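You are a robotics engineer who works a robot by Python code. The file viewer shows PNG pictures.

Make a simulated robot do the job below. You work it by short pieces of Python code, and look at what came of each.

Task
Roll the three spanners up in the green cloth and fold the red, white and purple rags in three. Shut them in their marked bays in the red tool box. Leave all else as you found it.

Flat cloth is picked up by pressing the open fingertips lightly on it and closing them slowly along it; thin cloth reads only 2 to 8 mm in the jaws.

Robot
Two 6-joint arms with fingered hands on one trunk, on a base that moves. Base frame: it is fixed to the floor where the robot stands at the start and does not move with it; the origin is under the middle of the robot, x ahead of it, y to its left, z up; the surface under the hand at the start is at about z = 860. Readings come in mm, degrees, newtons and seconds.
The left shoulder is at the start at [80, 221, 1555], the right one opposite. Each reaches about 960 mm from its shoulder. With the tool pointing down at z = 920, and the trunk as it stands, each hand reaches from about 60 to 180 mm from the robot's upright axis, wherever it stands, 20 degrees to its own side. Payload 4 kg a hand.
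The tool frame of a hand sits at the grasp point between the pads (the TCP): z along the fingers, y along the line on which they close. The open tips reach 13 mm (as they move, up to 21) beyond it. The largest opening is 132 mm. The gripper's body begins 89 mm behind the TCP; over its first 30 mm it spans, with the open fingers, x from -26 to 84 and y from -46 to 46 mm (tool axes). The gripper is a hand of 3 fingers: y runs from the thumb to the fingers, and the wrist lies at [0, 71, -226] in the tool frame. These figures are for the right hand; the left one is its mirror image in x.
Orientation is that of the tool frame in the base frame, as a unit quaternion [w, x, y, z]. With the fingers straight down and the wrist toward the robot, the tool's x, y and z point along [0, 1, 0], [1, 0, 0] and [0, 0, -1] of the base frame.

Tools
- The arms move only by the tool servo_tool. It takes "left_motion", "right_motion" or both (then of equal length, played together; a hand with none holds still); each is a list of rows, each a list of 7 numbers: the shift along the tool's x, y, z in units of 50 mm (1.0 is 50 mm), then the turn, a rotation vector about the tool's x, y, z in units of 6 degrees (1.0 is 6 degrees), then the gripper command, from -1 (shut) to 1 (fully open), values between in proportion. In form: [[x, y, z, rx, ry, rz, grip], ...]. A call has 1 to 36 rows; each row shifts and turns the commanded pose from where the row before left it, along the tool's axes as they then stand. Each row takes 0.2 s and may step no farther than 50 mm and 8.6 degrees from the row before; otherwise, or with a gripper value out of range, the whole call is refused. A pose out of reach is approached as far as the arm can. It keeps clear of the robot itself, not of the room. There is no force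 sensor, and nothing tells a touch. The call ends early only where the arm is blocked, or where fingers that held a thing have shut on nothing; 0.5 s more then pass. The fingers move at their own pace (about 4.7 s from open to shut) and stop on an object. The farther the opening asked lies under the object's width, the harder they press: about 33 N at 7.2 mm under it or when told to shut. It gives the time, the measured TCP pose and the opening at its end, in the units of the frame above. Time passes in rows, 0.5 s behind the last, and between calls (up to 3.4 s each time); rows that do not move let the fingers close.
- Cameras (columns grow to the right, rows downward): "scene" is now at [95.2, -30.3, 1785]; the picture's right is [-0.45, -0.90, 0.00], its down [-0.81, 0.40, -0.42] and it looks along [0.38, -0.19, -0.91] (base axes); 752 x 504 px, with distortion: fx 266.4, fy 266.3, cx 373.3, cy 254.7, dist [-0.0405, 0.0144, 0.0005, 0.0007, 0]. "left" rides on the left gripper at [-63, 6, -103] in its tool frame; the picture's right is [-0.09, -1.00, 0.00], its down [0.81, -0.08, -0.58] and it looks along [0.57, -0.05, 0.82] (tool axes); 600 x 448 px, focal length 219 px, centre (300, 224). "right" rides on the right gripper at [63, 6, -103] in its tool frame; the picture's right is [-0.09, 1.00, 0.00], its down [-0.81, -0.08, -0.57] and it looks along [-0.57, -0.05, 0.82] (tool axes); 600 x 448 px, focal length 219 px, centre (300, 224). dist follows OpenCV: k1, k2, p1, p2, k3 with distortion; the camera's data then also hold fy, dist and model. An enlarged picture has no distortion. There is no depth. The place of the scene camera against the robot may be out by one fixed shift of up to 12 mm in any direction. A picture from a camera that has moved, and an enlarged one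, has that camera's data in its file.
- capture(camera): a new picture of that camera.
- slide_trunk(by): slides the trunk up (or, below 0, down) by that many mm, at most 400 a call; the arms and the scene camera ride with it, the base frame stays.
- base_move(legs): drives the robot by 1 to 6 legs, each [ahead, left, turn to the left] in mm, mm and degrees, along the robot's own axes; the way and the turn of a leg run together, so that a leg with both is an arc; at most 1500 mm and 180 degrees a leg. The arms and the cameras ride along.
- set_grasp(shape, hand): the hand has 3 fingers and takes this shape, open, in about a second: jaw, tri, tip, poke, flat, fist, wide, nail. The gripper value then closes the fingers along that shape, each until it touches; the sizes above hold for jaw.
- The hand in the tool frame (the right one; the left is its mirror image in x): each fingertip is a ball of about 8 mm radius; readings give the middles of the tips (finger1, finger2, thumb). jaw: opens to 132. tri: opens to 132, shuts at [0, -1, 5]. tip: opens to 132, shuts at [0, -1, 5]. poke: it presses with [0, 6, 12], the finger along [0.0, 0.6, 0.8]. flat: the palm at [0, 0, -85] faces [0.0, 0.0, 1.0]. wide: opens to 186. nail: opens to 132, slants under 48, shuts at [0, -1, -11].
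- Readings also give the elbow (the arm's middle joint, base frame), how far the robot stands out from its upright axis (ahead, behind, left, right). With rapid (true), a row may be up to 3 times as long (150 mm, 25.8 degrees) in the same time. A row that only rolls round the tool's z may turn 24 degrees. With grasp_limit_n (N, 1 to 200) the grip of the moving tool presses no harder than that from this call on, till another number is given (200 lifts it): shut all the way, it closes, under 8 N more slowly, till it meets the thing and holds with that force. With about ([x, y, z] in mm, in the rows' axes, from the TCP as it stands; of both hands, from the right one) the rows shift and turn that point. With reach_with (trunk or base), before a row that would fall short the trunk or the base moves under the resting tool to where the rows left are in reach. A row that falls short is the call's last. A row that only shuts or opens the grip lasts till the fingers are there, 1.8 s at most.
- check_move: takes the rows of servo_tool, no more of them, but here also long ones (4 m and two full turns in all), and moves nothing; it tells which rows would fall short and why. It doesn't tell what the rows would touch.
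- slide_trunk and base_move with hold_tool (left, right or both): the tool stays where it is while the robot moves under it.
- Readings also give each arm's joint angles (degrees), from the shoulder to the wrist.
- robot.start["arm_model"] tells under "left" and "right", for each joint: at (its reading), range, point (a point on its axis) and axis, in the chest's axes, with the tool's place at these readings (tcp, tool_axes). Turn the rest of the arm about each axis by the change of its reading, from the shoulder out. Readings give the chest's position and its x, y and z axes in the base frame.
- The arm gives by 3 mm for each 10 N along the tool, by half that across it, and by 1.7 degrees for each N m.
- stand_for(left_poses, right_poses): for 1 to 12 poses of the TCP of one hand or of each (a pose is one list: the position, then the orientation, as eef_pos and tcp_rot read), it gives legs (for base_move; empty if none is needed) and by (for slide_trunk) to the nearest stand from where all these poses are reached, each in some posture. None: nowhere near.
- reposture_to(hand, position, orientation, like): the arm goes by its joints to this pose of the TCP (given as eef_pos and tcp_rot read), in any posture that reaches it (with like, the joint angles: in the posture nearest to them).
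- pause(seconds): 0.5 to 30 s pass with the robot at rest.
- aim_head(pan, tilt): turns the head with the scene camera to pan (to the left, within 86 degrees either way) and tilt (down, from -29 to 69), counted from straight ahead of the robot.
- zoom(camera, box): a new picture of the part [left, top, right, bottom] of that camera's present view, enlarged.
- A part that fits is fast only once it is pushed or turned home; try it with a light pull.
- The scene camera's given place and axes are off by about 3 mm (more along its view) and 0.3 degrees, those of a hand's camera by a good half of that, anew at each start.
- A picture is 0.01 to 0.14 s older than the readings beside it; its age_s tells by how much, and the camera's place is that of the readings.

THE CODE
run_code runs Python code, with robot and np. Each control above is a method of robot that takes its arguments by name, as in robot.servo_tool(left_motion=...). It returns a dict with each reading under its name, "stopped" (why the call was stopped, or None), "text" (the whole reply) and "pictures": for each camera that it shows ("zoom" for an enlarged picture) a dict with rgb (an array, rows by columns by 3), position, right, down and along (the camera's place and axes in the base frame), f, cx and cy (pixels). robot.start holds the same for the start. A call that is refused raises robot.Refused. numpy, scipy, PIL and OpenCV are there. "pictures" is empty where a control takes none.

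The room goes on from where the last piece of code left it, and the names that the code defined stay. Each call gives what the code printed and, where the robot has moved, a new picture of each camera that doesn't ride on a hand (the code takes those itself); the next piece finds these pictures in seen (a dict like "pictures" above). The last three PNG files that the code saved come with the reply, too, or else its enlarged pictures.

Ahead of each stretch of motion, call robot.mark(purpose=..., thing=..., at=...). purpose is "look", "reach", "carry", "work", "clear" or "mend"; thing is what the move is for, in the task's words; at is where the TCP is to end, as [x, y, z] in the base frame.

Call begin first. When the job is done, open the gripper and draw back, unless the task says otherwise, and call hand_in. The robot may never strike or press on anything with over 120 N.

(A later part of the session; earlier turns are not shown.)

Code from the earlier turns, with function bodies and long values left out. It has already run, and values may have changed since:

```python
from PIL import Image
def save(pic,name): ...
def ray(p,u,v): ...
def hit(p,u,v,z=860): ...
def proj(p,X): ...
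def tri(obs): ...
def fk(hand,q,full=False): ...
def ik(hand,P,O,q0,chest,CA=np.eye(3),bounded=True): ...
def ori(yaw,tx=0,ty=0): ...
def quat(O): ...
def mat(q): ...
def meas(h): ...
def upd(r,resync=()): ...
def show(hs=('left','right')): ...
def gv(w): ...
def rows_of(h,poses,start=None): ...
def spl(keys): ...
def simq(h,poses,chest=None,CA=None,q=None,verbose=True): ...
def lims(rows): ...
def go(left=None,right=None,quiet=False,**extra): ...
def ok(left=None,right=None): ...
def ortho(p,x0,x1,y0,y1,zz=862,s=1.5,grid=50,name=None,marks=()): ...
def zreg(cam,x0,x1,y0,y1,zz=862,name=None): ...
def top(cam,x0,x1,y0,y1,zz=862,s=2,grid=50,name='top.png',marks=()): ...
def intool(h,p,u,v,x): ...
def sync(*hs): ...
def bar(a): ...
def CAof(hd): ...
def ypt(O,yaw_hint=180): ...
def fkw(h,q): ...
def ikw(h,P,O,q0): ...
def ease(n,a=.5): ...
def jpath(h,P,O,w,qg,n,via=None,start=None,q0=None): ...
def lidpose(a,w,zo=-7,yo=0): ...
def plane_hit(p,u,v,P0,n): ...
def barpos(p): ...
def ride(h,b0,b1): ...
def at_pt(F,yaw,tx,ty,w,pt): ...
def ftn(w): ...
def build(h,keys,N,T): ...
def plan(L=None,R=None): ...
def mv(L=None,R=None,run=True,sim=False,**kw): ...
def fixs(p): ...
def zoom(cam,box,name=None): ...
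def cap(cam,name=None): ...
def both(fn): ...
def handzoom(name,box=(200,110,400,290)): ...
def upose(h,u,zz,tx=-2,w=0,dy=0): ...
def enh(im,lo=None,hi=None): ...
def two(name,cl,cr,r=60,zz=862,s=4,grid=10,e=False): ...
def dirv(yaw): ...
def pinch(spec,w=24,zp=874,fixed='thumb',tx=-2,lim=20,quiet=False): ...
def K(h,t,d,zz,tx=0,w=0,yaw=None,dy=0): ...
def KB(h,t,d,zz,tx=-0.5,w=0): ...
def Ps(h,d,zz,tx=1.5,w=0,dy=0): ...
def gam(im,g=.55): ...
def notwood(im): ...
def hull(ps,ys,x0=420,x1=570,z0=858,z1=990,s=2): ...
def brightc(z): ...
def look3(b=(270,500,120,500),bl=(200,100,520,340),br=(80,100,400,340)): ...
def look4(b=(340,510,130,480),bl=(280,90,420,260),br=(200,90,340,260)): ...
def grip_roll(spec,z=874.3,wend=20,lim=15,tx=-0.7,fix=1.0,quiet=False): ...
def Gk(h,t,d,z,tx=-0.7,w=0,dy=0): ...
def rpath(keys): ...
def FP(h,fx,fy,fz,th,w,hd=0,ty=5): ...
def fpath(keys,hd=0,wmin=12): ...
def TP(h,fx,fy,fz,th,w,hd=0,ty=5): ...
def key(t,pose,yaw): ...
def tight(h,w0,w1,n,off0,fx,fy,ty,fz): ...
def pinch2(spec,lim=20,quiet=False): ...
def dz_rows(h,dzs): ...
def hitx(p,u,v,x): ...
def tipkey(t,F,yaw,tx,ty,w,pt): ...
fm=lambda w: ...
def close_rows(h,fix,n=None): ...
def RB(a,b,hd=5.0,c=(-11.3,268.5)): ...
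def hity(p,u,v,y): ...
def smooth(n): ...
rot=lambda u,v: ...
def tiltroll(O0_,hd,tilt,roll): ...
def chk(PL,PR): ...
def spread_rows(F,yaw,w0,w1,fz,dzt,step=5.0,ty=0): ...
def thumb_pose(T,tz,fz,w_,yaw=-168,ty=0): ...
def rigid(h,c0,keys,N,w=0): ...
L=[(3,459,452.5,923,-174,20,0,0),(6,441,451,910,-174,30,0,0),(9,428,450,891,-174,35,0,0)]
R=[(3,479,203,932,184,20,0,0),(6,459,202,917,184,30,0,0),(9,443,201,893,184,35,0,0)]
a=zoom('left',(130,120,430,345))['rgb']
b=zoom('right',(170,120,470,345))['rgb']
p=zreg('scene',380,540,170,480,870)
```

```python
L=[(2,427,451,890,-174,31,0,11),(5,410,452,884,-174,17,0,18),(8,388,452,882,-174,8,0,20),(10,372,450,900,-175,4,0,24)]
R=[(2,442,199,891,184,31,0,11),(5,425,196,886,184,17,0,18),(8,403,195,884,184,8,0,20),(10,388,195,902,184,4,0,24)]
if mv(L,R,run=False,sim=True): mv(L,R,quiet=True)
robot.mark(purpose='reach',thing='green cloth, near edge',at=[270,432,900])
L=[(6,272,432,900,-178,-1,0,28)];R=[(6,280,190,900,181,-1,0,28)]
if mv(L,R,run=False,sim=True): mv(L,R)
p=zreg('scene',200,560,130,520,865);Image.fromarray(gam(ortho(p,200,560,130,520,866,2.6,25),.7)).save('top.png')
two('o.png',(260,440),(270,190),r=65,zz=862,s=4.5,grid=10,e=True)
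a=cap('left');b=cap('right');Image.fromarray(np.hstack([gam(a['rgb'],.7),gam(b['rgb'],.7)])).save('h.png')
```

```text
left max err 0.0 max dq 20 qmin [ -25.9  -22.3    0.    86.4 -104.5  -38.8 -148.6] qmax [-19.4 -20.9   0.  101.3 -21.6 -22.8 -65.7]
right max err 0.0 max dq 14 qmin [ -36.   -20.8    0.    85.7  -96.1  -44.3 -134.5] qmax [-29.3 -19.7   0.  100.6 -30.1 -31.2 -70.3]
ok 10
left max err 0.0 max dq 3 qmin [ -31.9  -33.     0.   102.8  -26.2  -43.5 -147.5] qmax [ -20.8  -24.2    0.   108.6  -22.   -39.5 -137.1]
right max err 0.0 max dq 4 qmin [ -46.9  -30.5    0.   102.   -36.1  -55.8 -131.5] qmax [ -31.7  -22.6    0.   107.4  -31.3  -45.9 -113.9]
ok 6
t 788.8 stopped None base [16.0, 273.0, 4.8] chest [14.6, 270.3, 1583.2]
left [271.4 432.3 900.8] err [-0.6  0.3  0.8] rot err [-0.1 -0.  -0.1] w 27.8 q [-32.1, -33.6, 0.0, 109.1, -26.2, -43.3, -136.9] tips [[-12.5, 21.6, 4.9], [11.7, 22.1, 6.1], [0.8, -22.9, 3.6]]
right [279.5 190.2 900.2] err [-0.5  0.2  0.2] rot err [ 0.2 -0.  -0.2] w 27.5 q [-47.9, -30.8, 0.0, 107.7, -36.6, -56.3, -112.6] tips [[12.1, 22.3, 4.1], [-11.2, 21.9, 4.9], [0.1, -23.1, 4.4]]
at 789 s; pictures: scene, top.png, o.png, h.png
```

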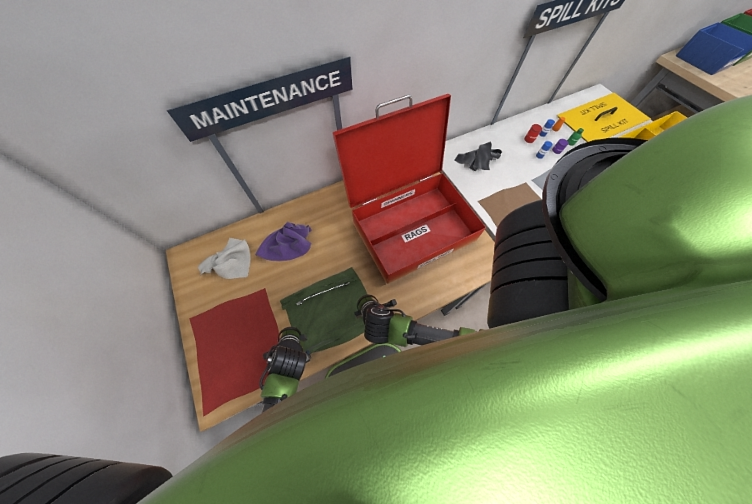

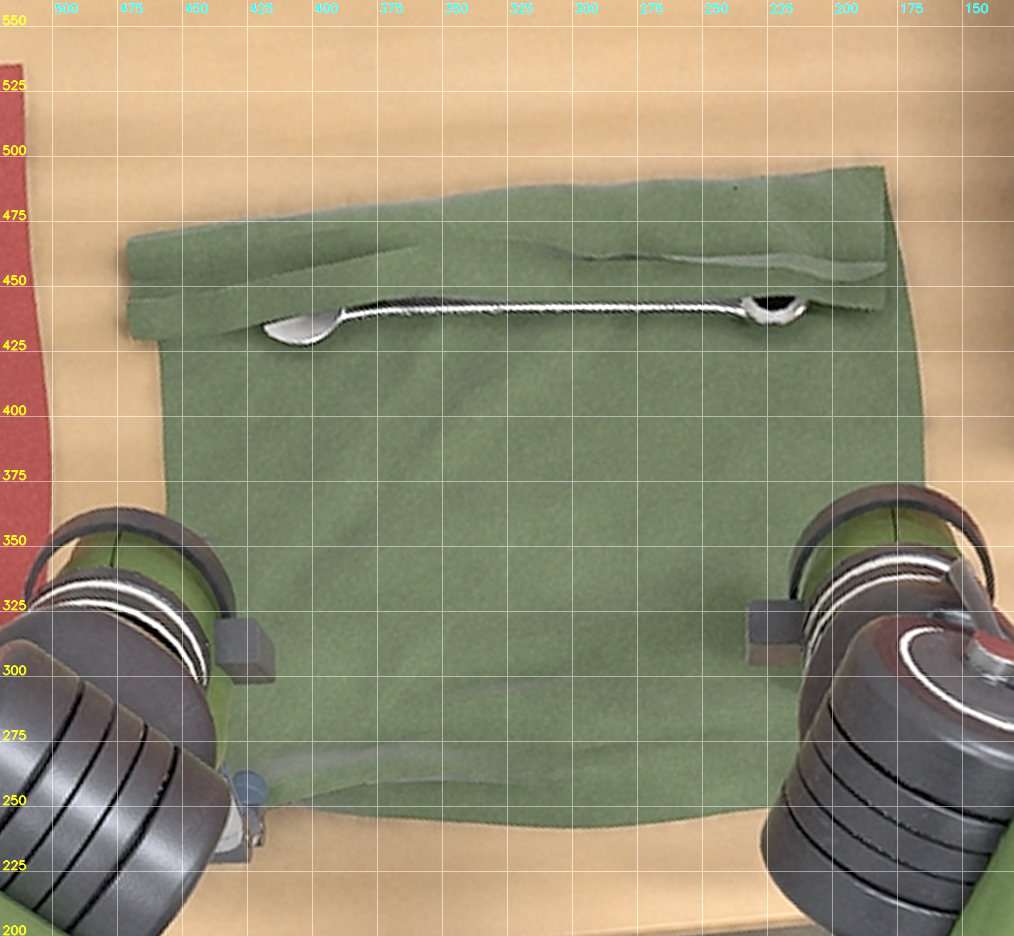

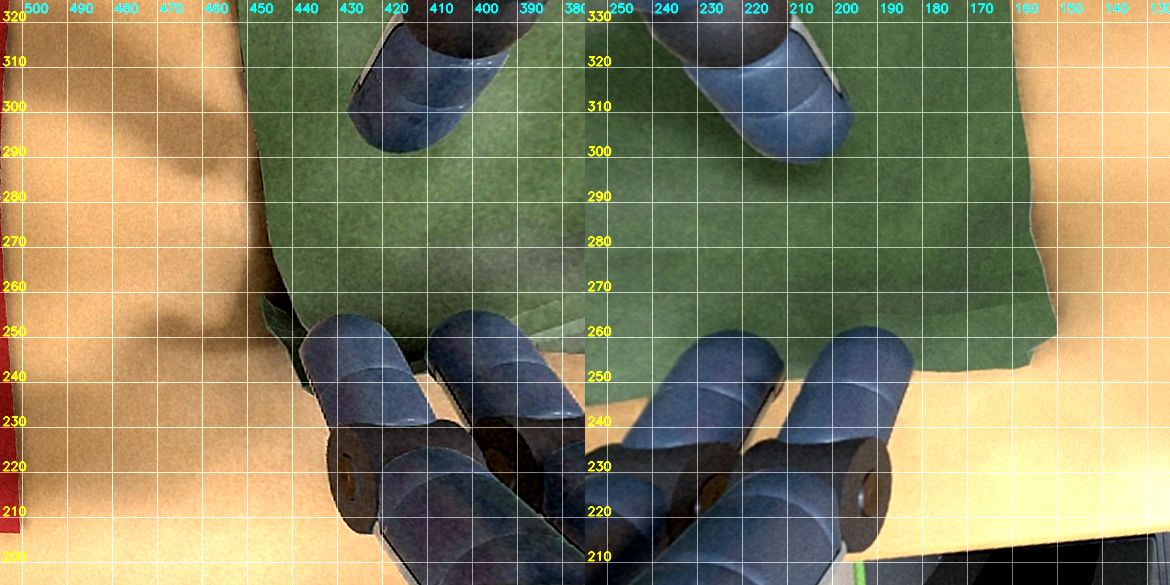

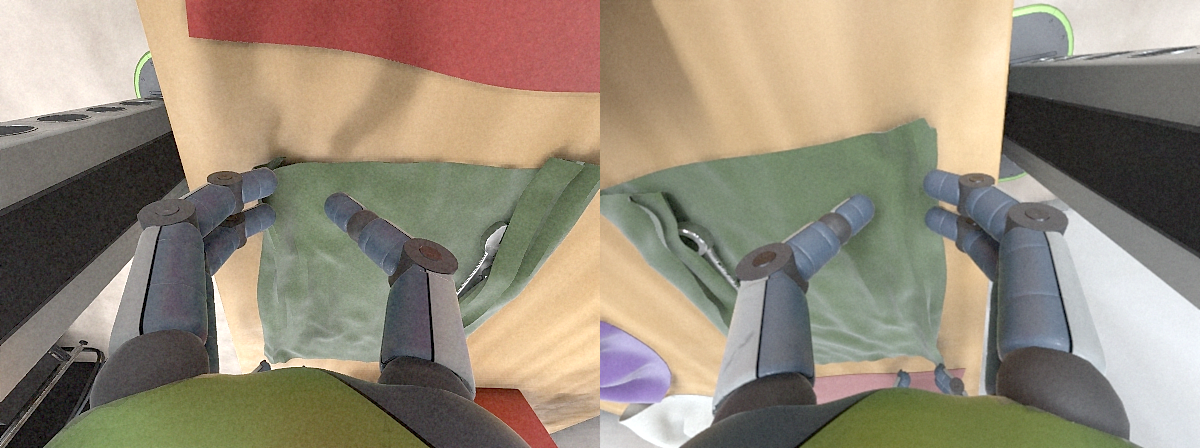

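```python
robot.mark(purpose='reach',thing='green cloth, near edge',at=[280,417,872])
r=pinch2({'left':dict(x=266,y=417,yaw=-177,tx=-1,w=29,z=872.0,fix=1),'right':dict(x=271,y=179,yaw=182,tx=-1,w=28,z=872.3,fix=1)},lim=20)
handzoom('h.png',(200,110,400,260))
```

```text
t 792.1 stopped None base [16.0, 273.0, 4.8] chest [14.1, 270.2, 1583.3]
left [278.5 417.4 873.7] err [-0.8 -0.3  1.7] rot err [-0.1  0.2 -0.1] w 7.2 q [-35.9, -29.9, 0.0, 102.5, -30.7, -43.0, -128.9] tips [[-12.2, 6.6, 3.6], [12.1, 5.6, 3.3], [0.4, -2.9, 0.3]]
right [283.3 179.5 872.2] err [-0.6  0.1 -0.1] rot err [ 0.1  0.1 -0.2] w 6.3 q [-44.1, -30.2, 0.0, 102.3, -37.0, -49.8, -113.9] tips [[11.8, 7.0, 2.9], [-11.6, 6.7, 2.5], [0.6, -3.1, -0.1]]
at 792 s; pictures: scene, h.png
```

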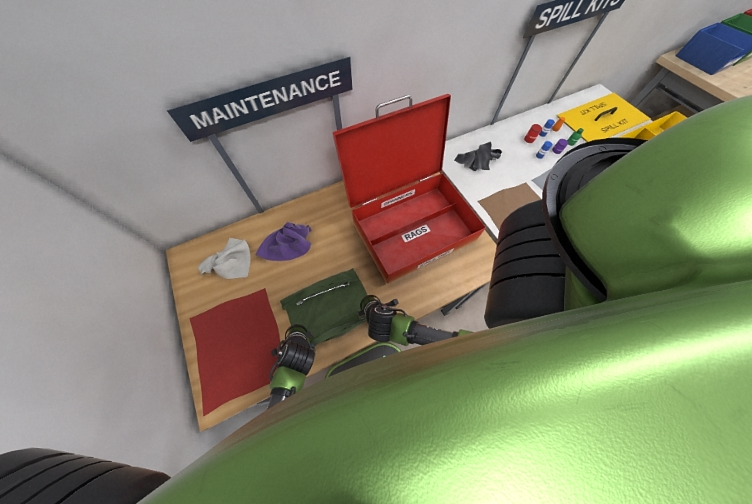

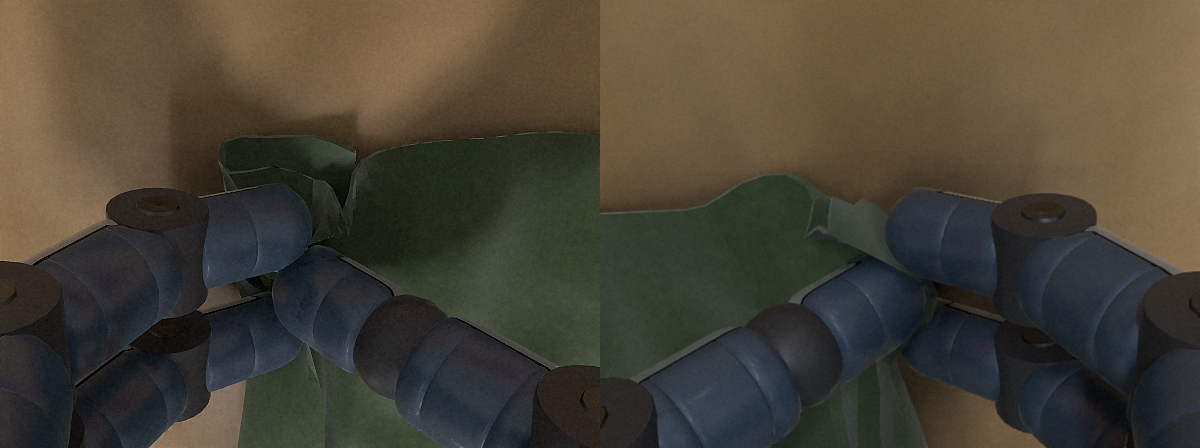

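```python
robot.mark(purpose='work',thing='green cloth, wrapped over the spanners',at=[564,435,888])
L=[(1,280,417,880,-177,-1,0,0),(4,303,419,928,-177,-1,0,0),(7,357,423,975,-177,-3,0,0),(10,430,427,992,-177,-7,0,0),(13,492,431,970,-177,-12,0,0),(16,540,434,925,-177,-18,0,0),(19,564,435,888,-177,-22,0,0)]
R=[(1,284,179,880,182,-1,0,0),(4,309,180,929,182,-1,0,0),(7,364,184,977,183,-3,0,0),(10,439,188,994,183,-7,0,0),(13,503,192,972,183,-12,0,0),(16,552,195,926,183,-18,0,0),(19,576,196,888,183,-22,0,0)]
if mv(L,R,run=False,sim=True): mv(L,R)
p=zreg('scene',380,640,130,520,865);Image.fromarray(gam(ortho(p,380,640,130,520,868,2.8,25),.7)).save('top.png')
a=cap('left');b=cap('right');Image.fromarray(np.hstack([gam(a['rgb'],.7),gam(b['rgb'],.7)])).save('h.png')
```

```text
left max err 0.0 max dq 8 qmin [ -35.5  -29.9    0.    44.6  -29.9  -68.4 -168.4] qmax [ -11.8   26.9    0.   115.    -3.7  -43.9 -130.2]
right max err 0.0 max dq 8 qmin [ -42.8  -30.6    0.    48.7  -35.8  -69.5 -164.9] qmax [ -11.1   24.4    0.   116.3   -4.8  -50.1 -116.4]
ok 19
t 797.5 stopped None base [16.0, 273.0, 4.8] chest [19.2, 270.5, 1583.2]
left [565.1 434.6 888.1] err [ 1.1 -0.4  0.1] rot err [-0.1  0.  -0. ] w 6.8 q [-11.9, 24.8, 0.0, 48.7, -3.6, -55.6, -168.6] tips [[-11.4, 6.5, 2.9], [12.1, 5.6, 3.3], [0.4, -2.9, 0.3]]
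right [576.8 195.5 886.5] err [ 0.8 -0.5 -1.5] rot err [-0.   0.1 -0.2] w 5.9 q [-11.2, 22.7, 0.0, 51.7, -5.0, -56.9, -164.6] tips [[11.7, 7.2, 3.7], [-11.6, 6.7, 2.5], [0.6, -3.1, -0.1]]
at 798 s; pictures: scene, top.png, h.png
```

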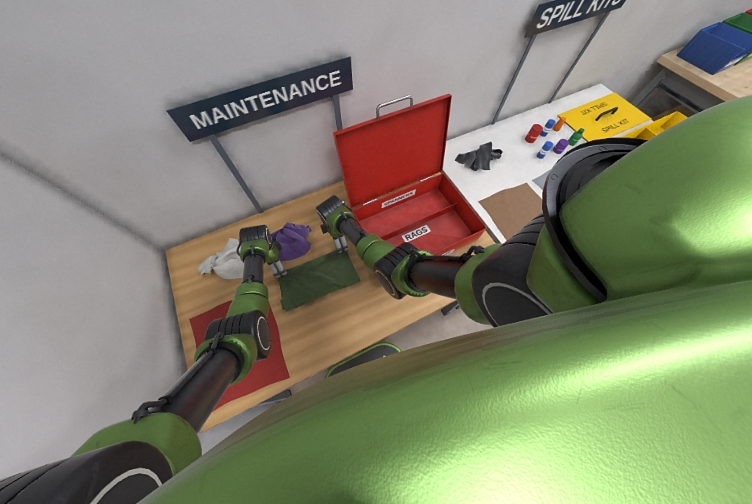

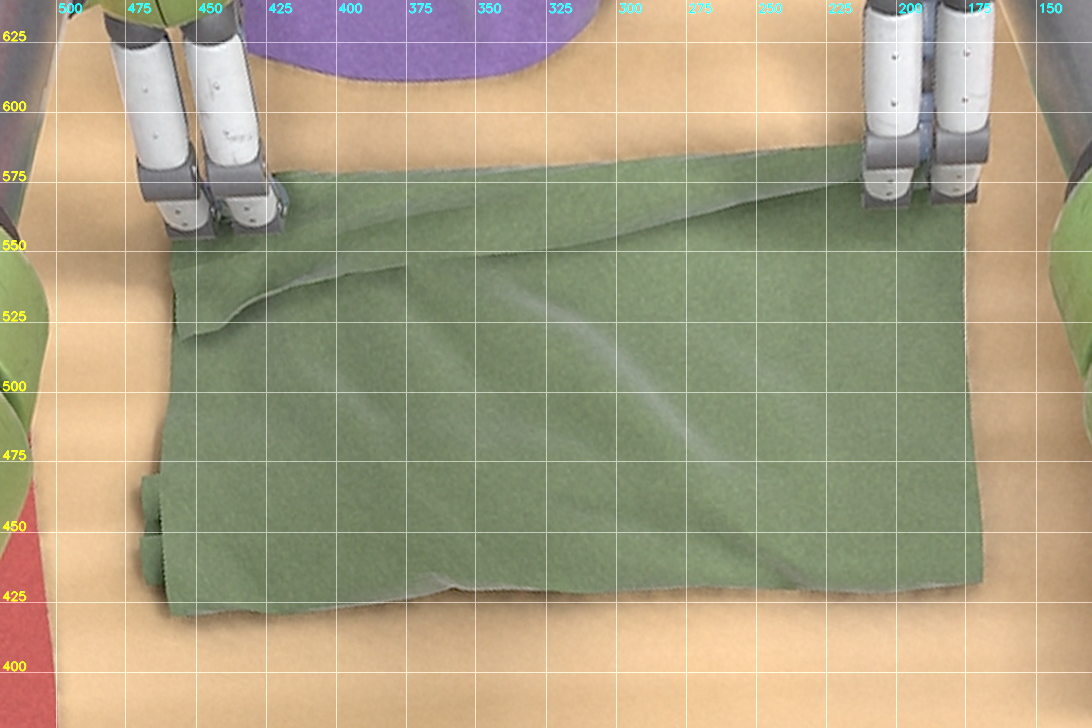

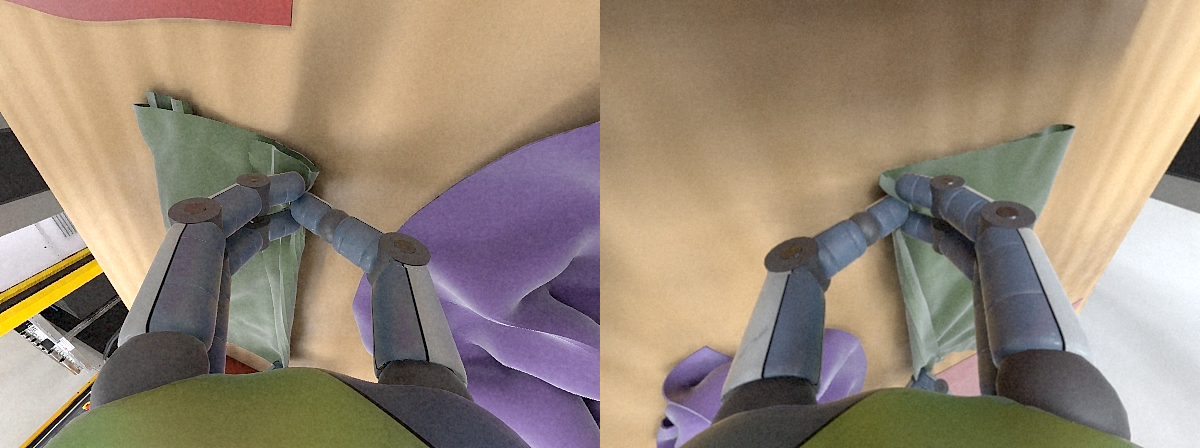

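```python
L=[(3,575,435.5,885,-177,-24,0,0),(4,573,435.5,884,-177,-24,0,0),(7,574,435.5,887,-177,-22,0,20),(9,570,436,905,-177,-17,0,30)]
R=[(3,586,196.5,885,183,-24,0,0),(4,584,196.5,884,183,-24,0,0),(7,585,196.5,887,183,-22,0,20),(9,581,196,905,183,-17,0,30)]
if mv(L,R,run=False): mv(L,R,quiet=True)
robot.mark(purpose='reach',thing='spanner roll, by its empty ends',at=[452,444,905])
L=[(3,520,440,915,-177,-9,0,44),(7,452,444,905,-177,0,0,56)];R=[(3,532,193,915,183,-9,0,46),(7,468,190,905,183,0,0,66)]
if mv(L,R,run=False,sim=True): mv(L,R)
p=zreg('scene',380,640,130,520,865);Image.fromarray(gam(ortho(p,380,640,130,520,868,2.8,25),.7)).save('top.png')
two('o.png',(460,430),(470,205),r=70,zz=868,s=4.2,grid=10,e=True)
look4()
```

```text
ok 9
left max err 0.0 max dq 8 qmin [ -15.5   -9.2    0.    66.1  -12.3  -56.5 -167.6] qmax [ -12.4   15.6    0.    92.6   -5.4  -44.9 -160.7]
right max err 0.0 max dq 7 qmin [ -19.3   -9.2    0.    68.6  -18.6  -57.6 -163.2] qmax [ -12.3   13.8    0.    92.6   -7.3  -47.  -150.5]
ok 7
t 803.0 stopped None base [16.0, 273.0, 4.8] chest [16.2, 270.4, 1583.2]
left [451.6 444.1 905. ] err [-0.4  0.1  0. ] rot err [-0.2  0.1 -0.1] w 55.3 q [-15.4, -9.6, 0.0, 93.2, -11.8, -45.0, -161.3] tips [[-11.8, 36.6, 5.5], [11.6, 35.0, 4.4], [0.0, -36.9, 3.9]]
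right [467.9 190.  904.2] err [-0.1  0.  -0.8] rot err [-0.1  0.1 -0.2] w 65.2 q [-19.6, -9.4, 0.0, 92.9, -19.0, -47.2, -149.8] tips [[12.0, 41.2, 4.9], [-11.5, 40.7, 4.8], [0.6, -42.1, 3.7]]
at 803 s; pictures: scene, o.png, h.png, o2.png
```

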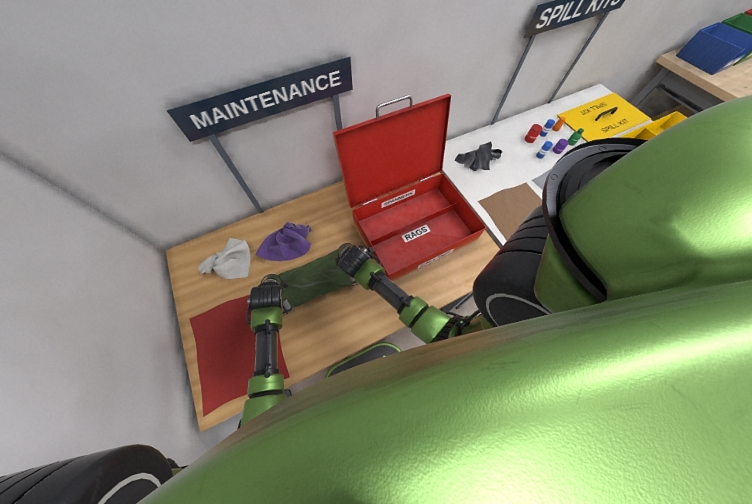

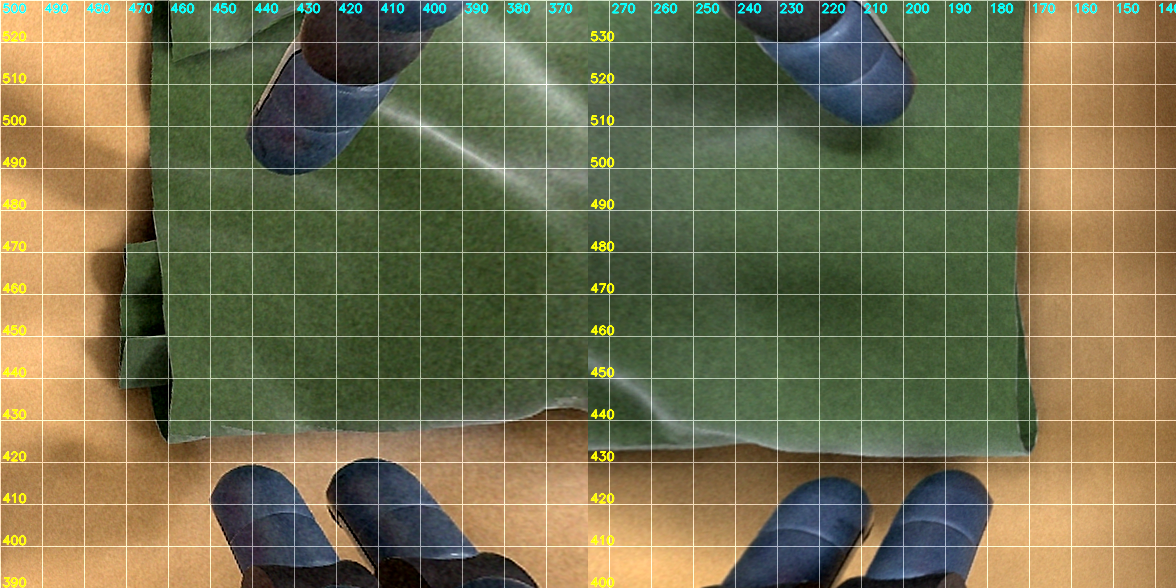

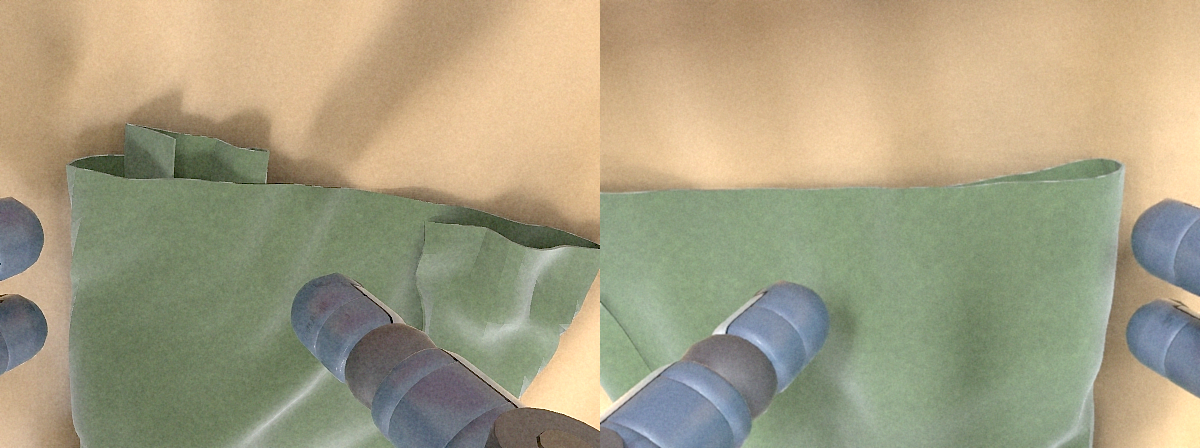

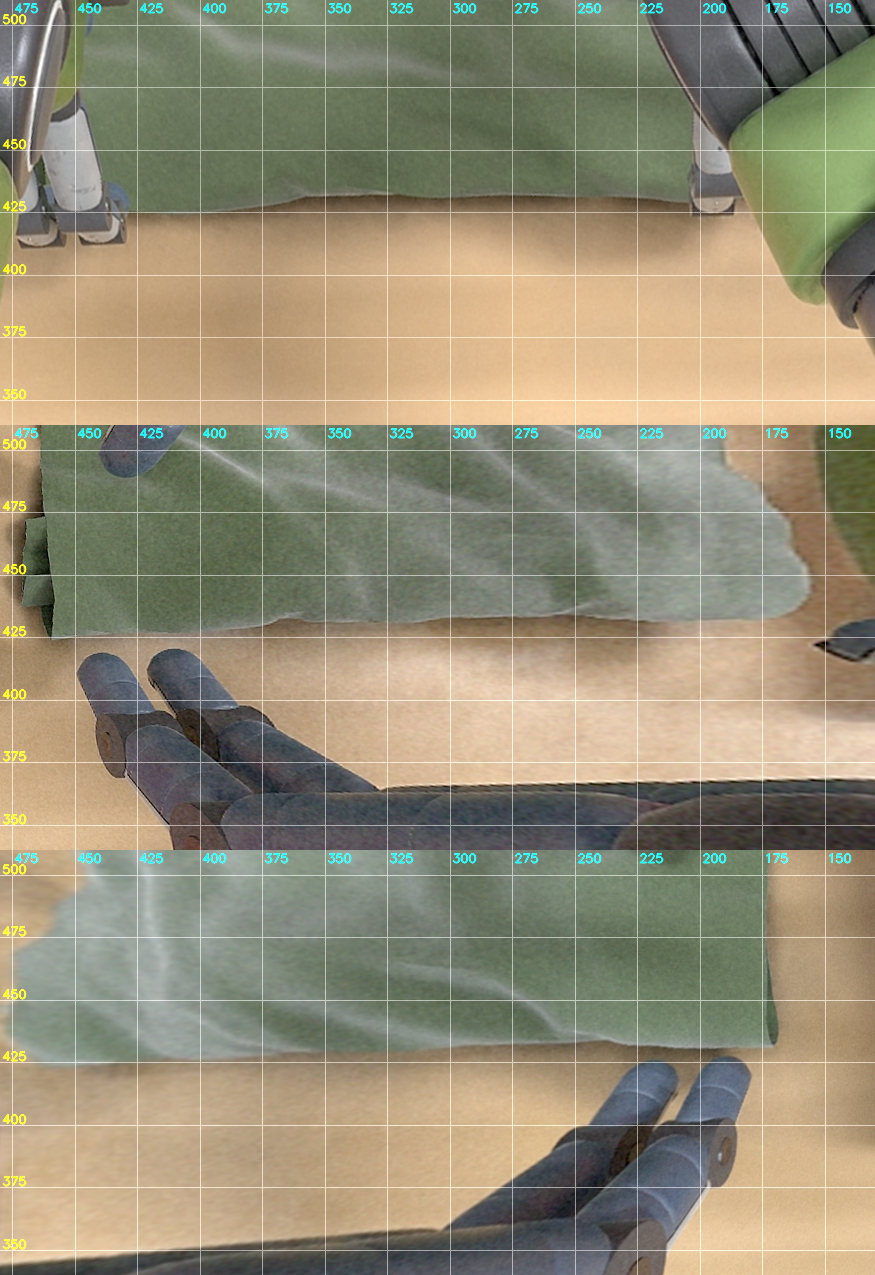

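```python
show()
```

```text
t 803.0 stopped None base [16.0, 273.0, 4.8] chest [16.2, 270.4, 1583.2]
left [451.6 444.1 905. ] err [-0.4  0.1  0. ] rot err [-0.2  0.1 -0.1] w 55.3 q [-15.4, -9.6, 0.0, 93.2, -11.8, -45.0, -161.3] tips [[-11.8, 36.6, 5.5], [11.6, 35.0, 4.4], [0.0, -36.9, 3.9]]
right [467.9 190.  904.2] err [-0.1  0.  -0.8] rot err [-0.1  0.1 -0.2] w 65.2 q [-19.6, -9.4, 0.0, 92.9, -19.0, -47.2, -149.8] tips [[12.0, 41.2, 4.9], [-11.5, 40.7, 4.8], [0.6, -42.1, 3.7]]
at 803 s; pictures: none, as the robot has not moved
```

```python
look4(b=(390,620,130,500))
cap('scene','s.png');
```

```text
at 803 s; pictures: h.png, o2.png, s.png
```

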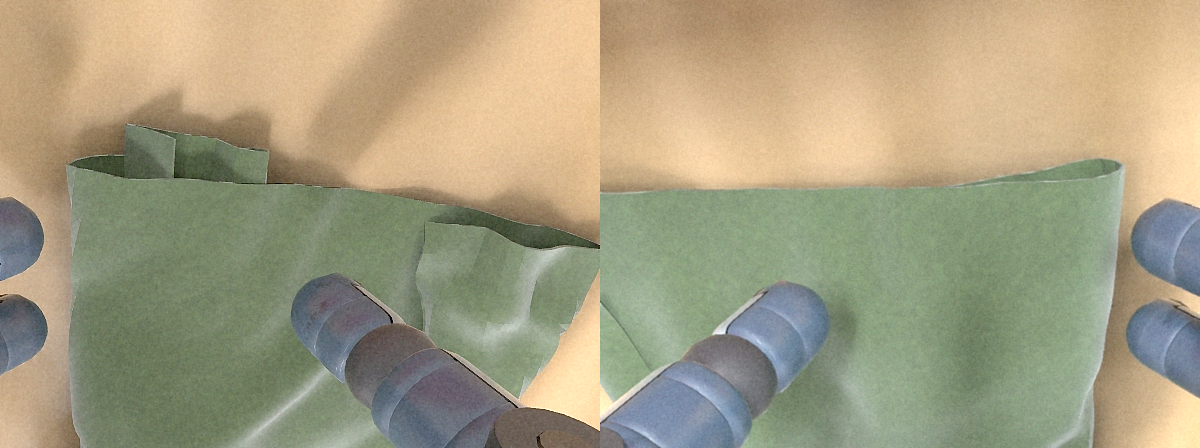

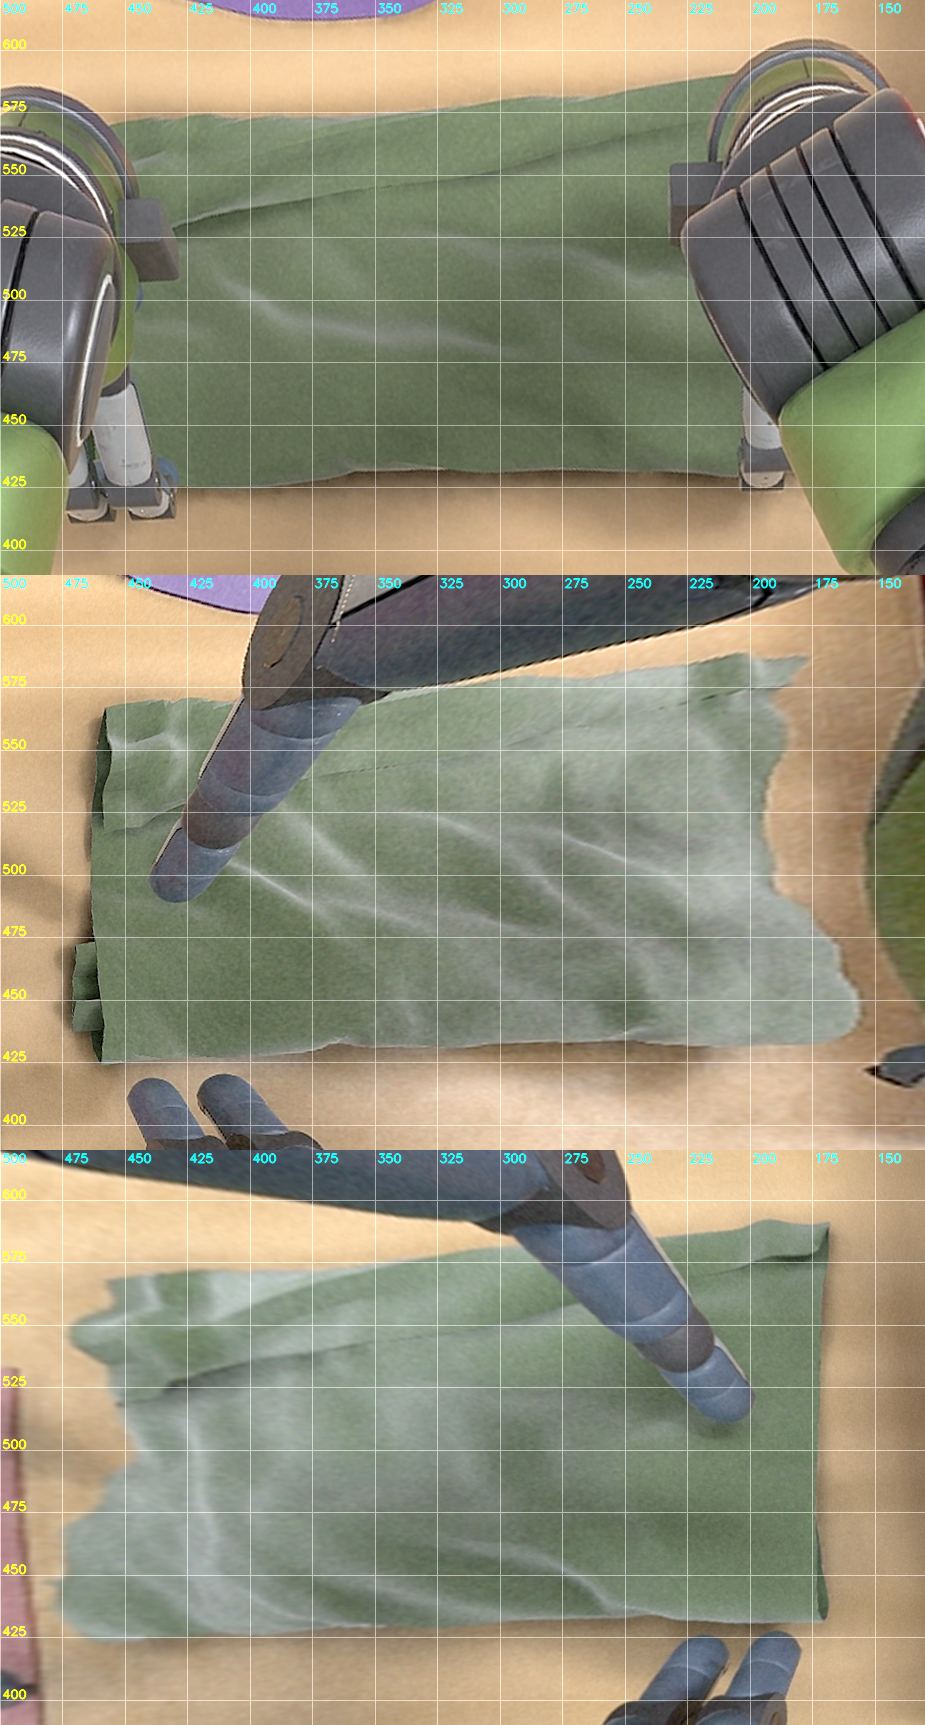

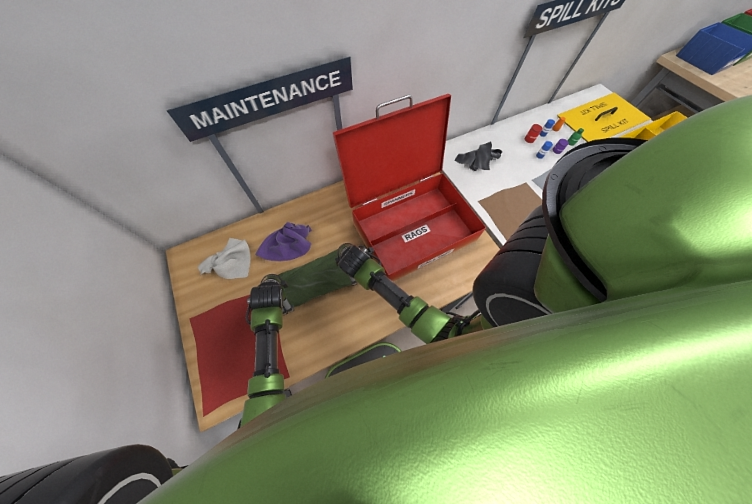

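```python
robot.mark(purpose='reach',thing='ends of the green cloth roll',at=[450,443,872.5])
r=pinch2({'left':dict(x=450,y=444,yaw=-177,tx=0,ty=0,w=55,z=872.5,fix=0.3),'right':dict(x=464,y=190,yaw=183,tx=0,ty=0,w=65,z=872.3,fix=0.3)},lim=20)
look4(b=(390,620,130,500),bl=(220,90,420,290),br=(180,90,380,290))
```

```text
t 812.3 stopped None base [16.0, 273.0, 4.8] chest [15.7, 270.4, 1583.3]
left [456.7 444.  873.4] err [-0.9 -0.4  0.9] rot err [-0.2  0.2 -0.2] w 7.2 q [-15.2, -7.5, 0.0, 85.7, -12.8, -39.8, -159.9] tips [[-11.4, 7.9, 4.2], [12.1, 7.9, 4.2], [0.2, -5.7, 1.9]]
right [472.7 190.4 872.4] err [-0.3 -0.1  0.1] rot err [-0.   0.2 -0.2] w 7.9 q [-19.2, -7.3, 0.0, 85.4, -20.4, -42.0, -147.8] tips [[12.3, 5.3, 2.2], [-11.8, 7.7, 3.0], [-0.2, -6.1, 0.3]]
at 813 s; pictures: scene, h.png, o2.png
```

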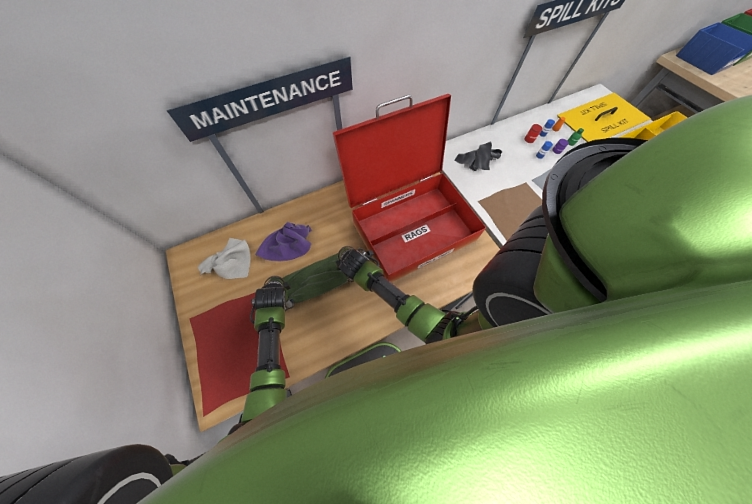

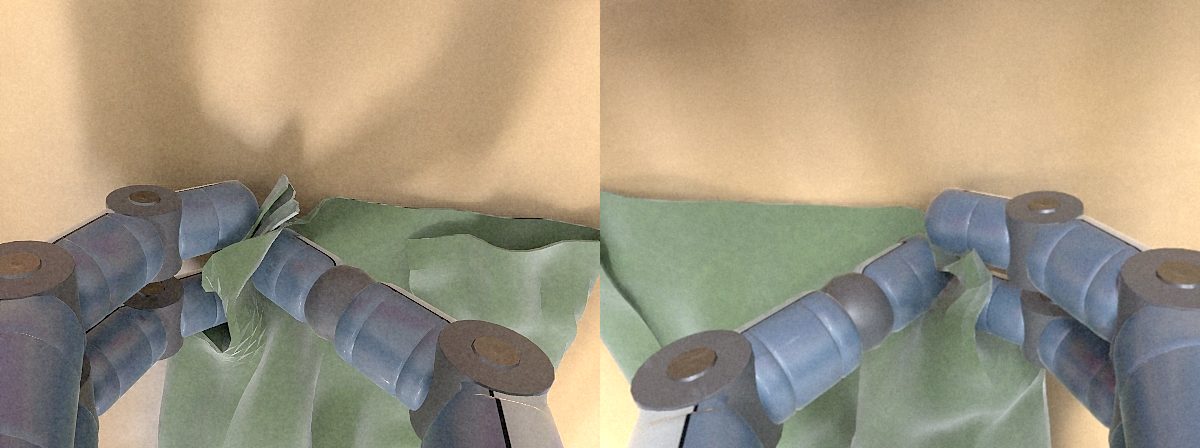

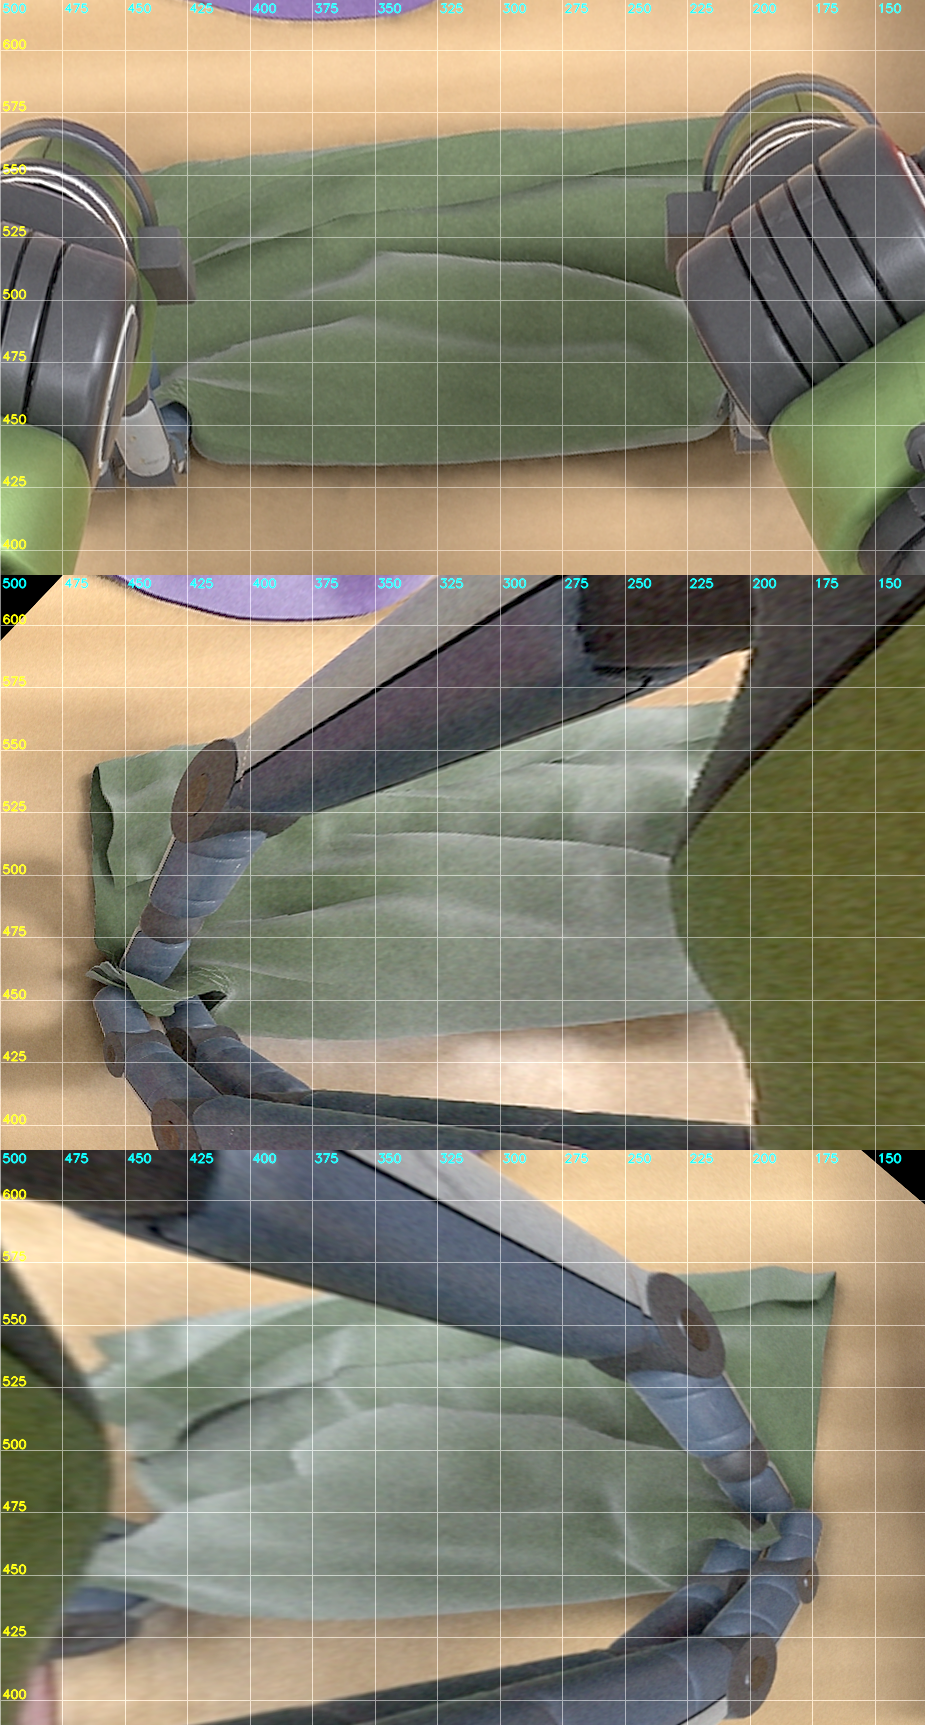

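```python
robot.mark(purpose='work',thing='green cloth roll',at=[455,440,915])
L=[(2,457,443.5,879,-177,0,0,0),(6,455,440,915,-177,0,0,0)]
R=[(2,473,191,879,183,0,0,0),(6,471,194,915,183,0,0,0)]
if mv(L,R,run=False): mv(L,R)
look4(b=(390,620,130,500),bl=(230,110,400,300),br=(200,110,370,300))
```

```text
ok 6
t 814.7 stopped None base [16.0, 273.0, 4.8] chest [16.7, 270.5, 1583.2]
left [454.6 439.3 915.4] err [-0.4 -0.7  0.4] rot err [-0.2  0.2 -0.2] w 6.8 q [-16.2, -9.4, 0.0, 94.8, -12.1, -46.9, -160.7] tips [[-11.4, 7.9, 4.2], [12.0, 7.0, 4.4], [0.2, -5.7, 1.9]]
right [471.6 194.2 913.3] err [ 0.6  0.2 -1.7] rot err [-0.1  0.2 -0.2] w 6.3 q [-20.0, -9.0, 0.0, 94.0, -18.9, -48.9, -150.0] tips [[12.3, 5.3, 2.2], [-12.2, 8.5, 4.6], [0.4, -5.8, 1.0]]
at 815 s; pictures: scene, h.png, o2.png
```

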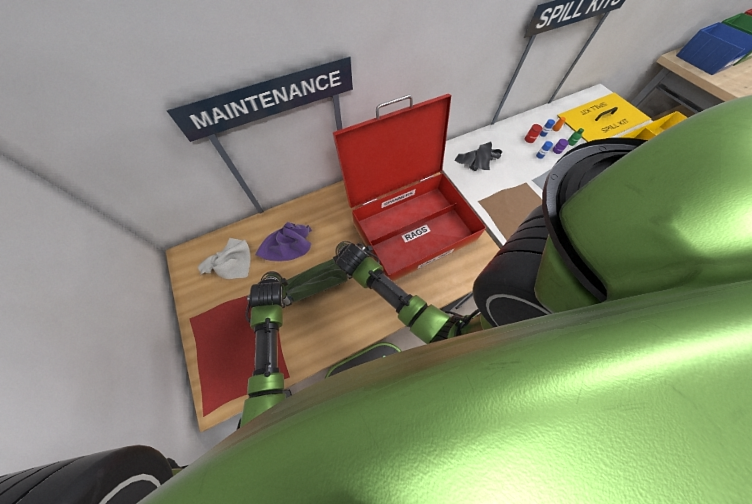

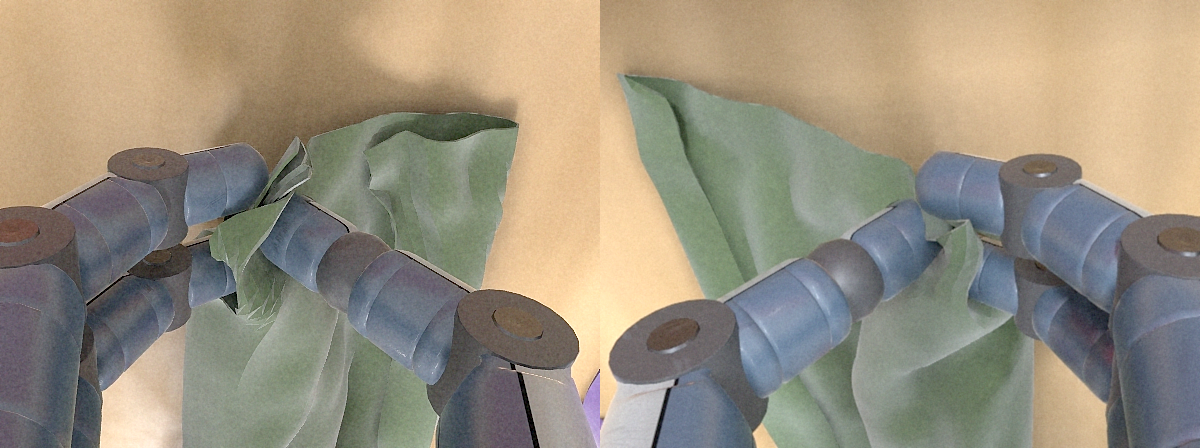

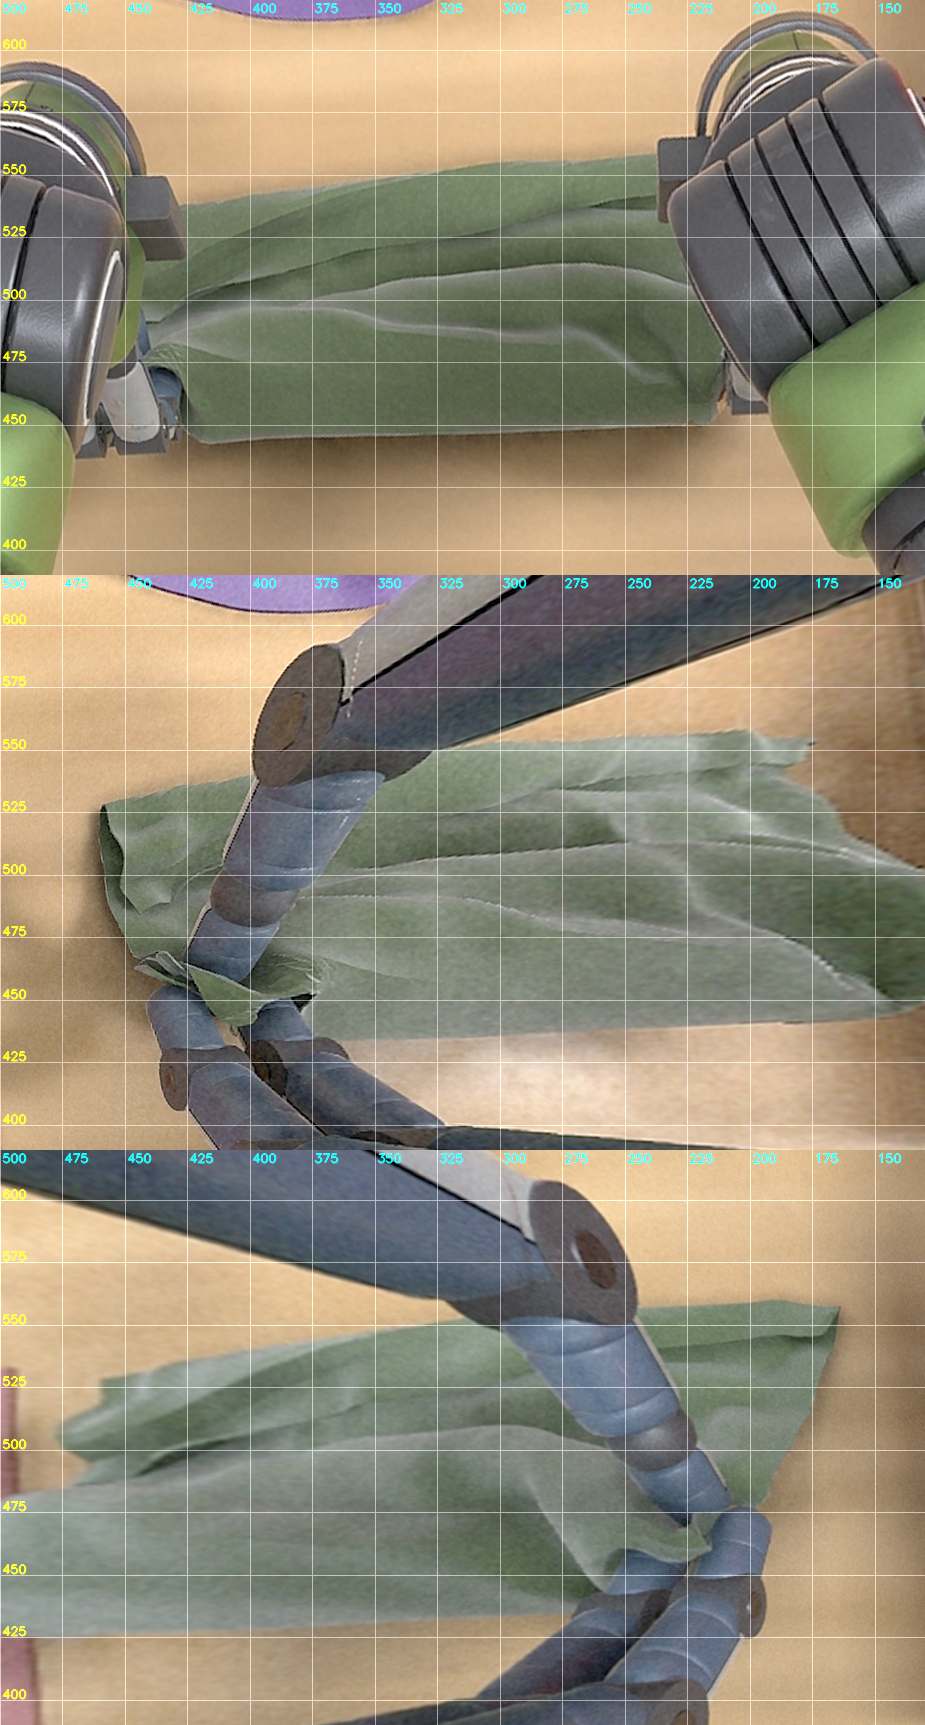

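```python
robot.mark(purpose='work',thing='green cloth roll',at=[395,436,1025])
L=[(6,435,438.5,975,-177,0,0,0),(12,395,436,1025,-177,0,0,0)]
R=[(6,451,193,976,183,0,0,0),(12,411,191,1027,183,0,0,0)]
if mv(L,R,run=False,sim=True): mv(L,R)
a=zoom('left',(200,90,480,400))['rgb'];c=zoom('right',(120,90,400,400))['rgb']
Image.fromarray(np.hstack([gam(a,.7),gam(c,.7)])).save('h.png')
p=zreg('scene',330,520,120,500,1000);Image.fromarray(gam(ortho(p,330,520,120,500,1000,2.5,25),.7)).save('o.png')
```

```text
left max err 0.0 max dq 2 qmin [ -19.5  -18.4    0.    96.2  -12.4  -64.1 -161.8] qmax [ -16.2   -9.4    0.   120.4  -11.6  -48.5 -160.9]
right max err 0.0 max dq 2 qmin [ -24.5  -17.8    0.    96.2  -18.1  -66.8 -152.9] qmax [ -19.8   -9.3    0.   120.3  -17.1  -50.5 -151.3]
ok 12
t 818.4 stopped None base [16.0, 273.0, 4.8] chest [16.1, 270.4, 1583.2]
left [ 395.   436.1 1025.4] err [0.  0.1 0.4] rot err [-0.2  0.2 -0.1] w 6.8 q [-19.4, -18.9, 0.0, 121.1, -12.1, -64.1, -161.1] tips [[-11.4, 7.9, 4.2], [12.0, 7.0, 4.4], [0.2, -5.7, 1.9]]
right [ 411.7  191.2 1025.6] err [ 0.7  0.2 -1.4] rot err [-0.1  0.2 -0.2] w 6.3 q [-25.0, -18.0, 0.0, 120.5, -18.6, -67.0, -151.0] tips [[12.3, 5.3, 2.2], [-12.2, 8.5, 4.6], [0.4, -5.8, 1.0]]
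at 819 s; pictures: scene, h.png, o.png
```

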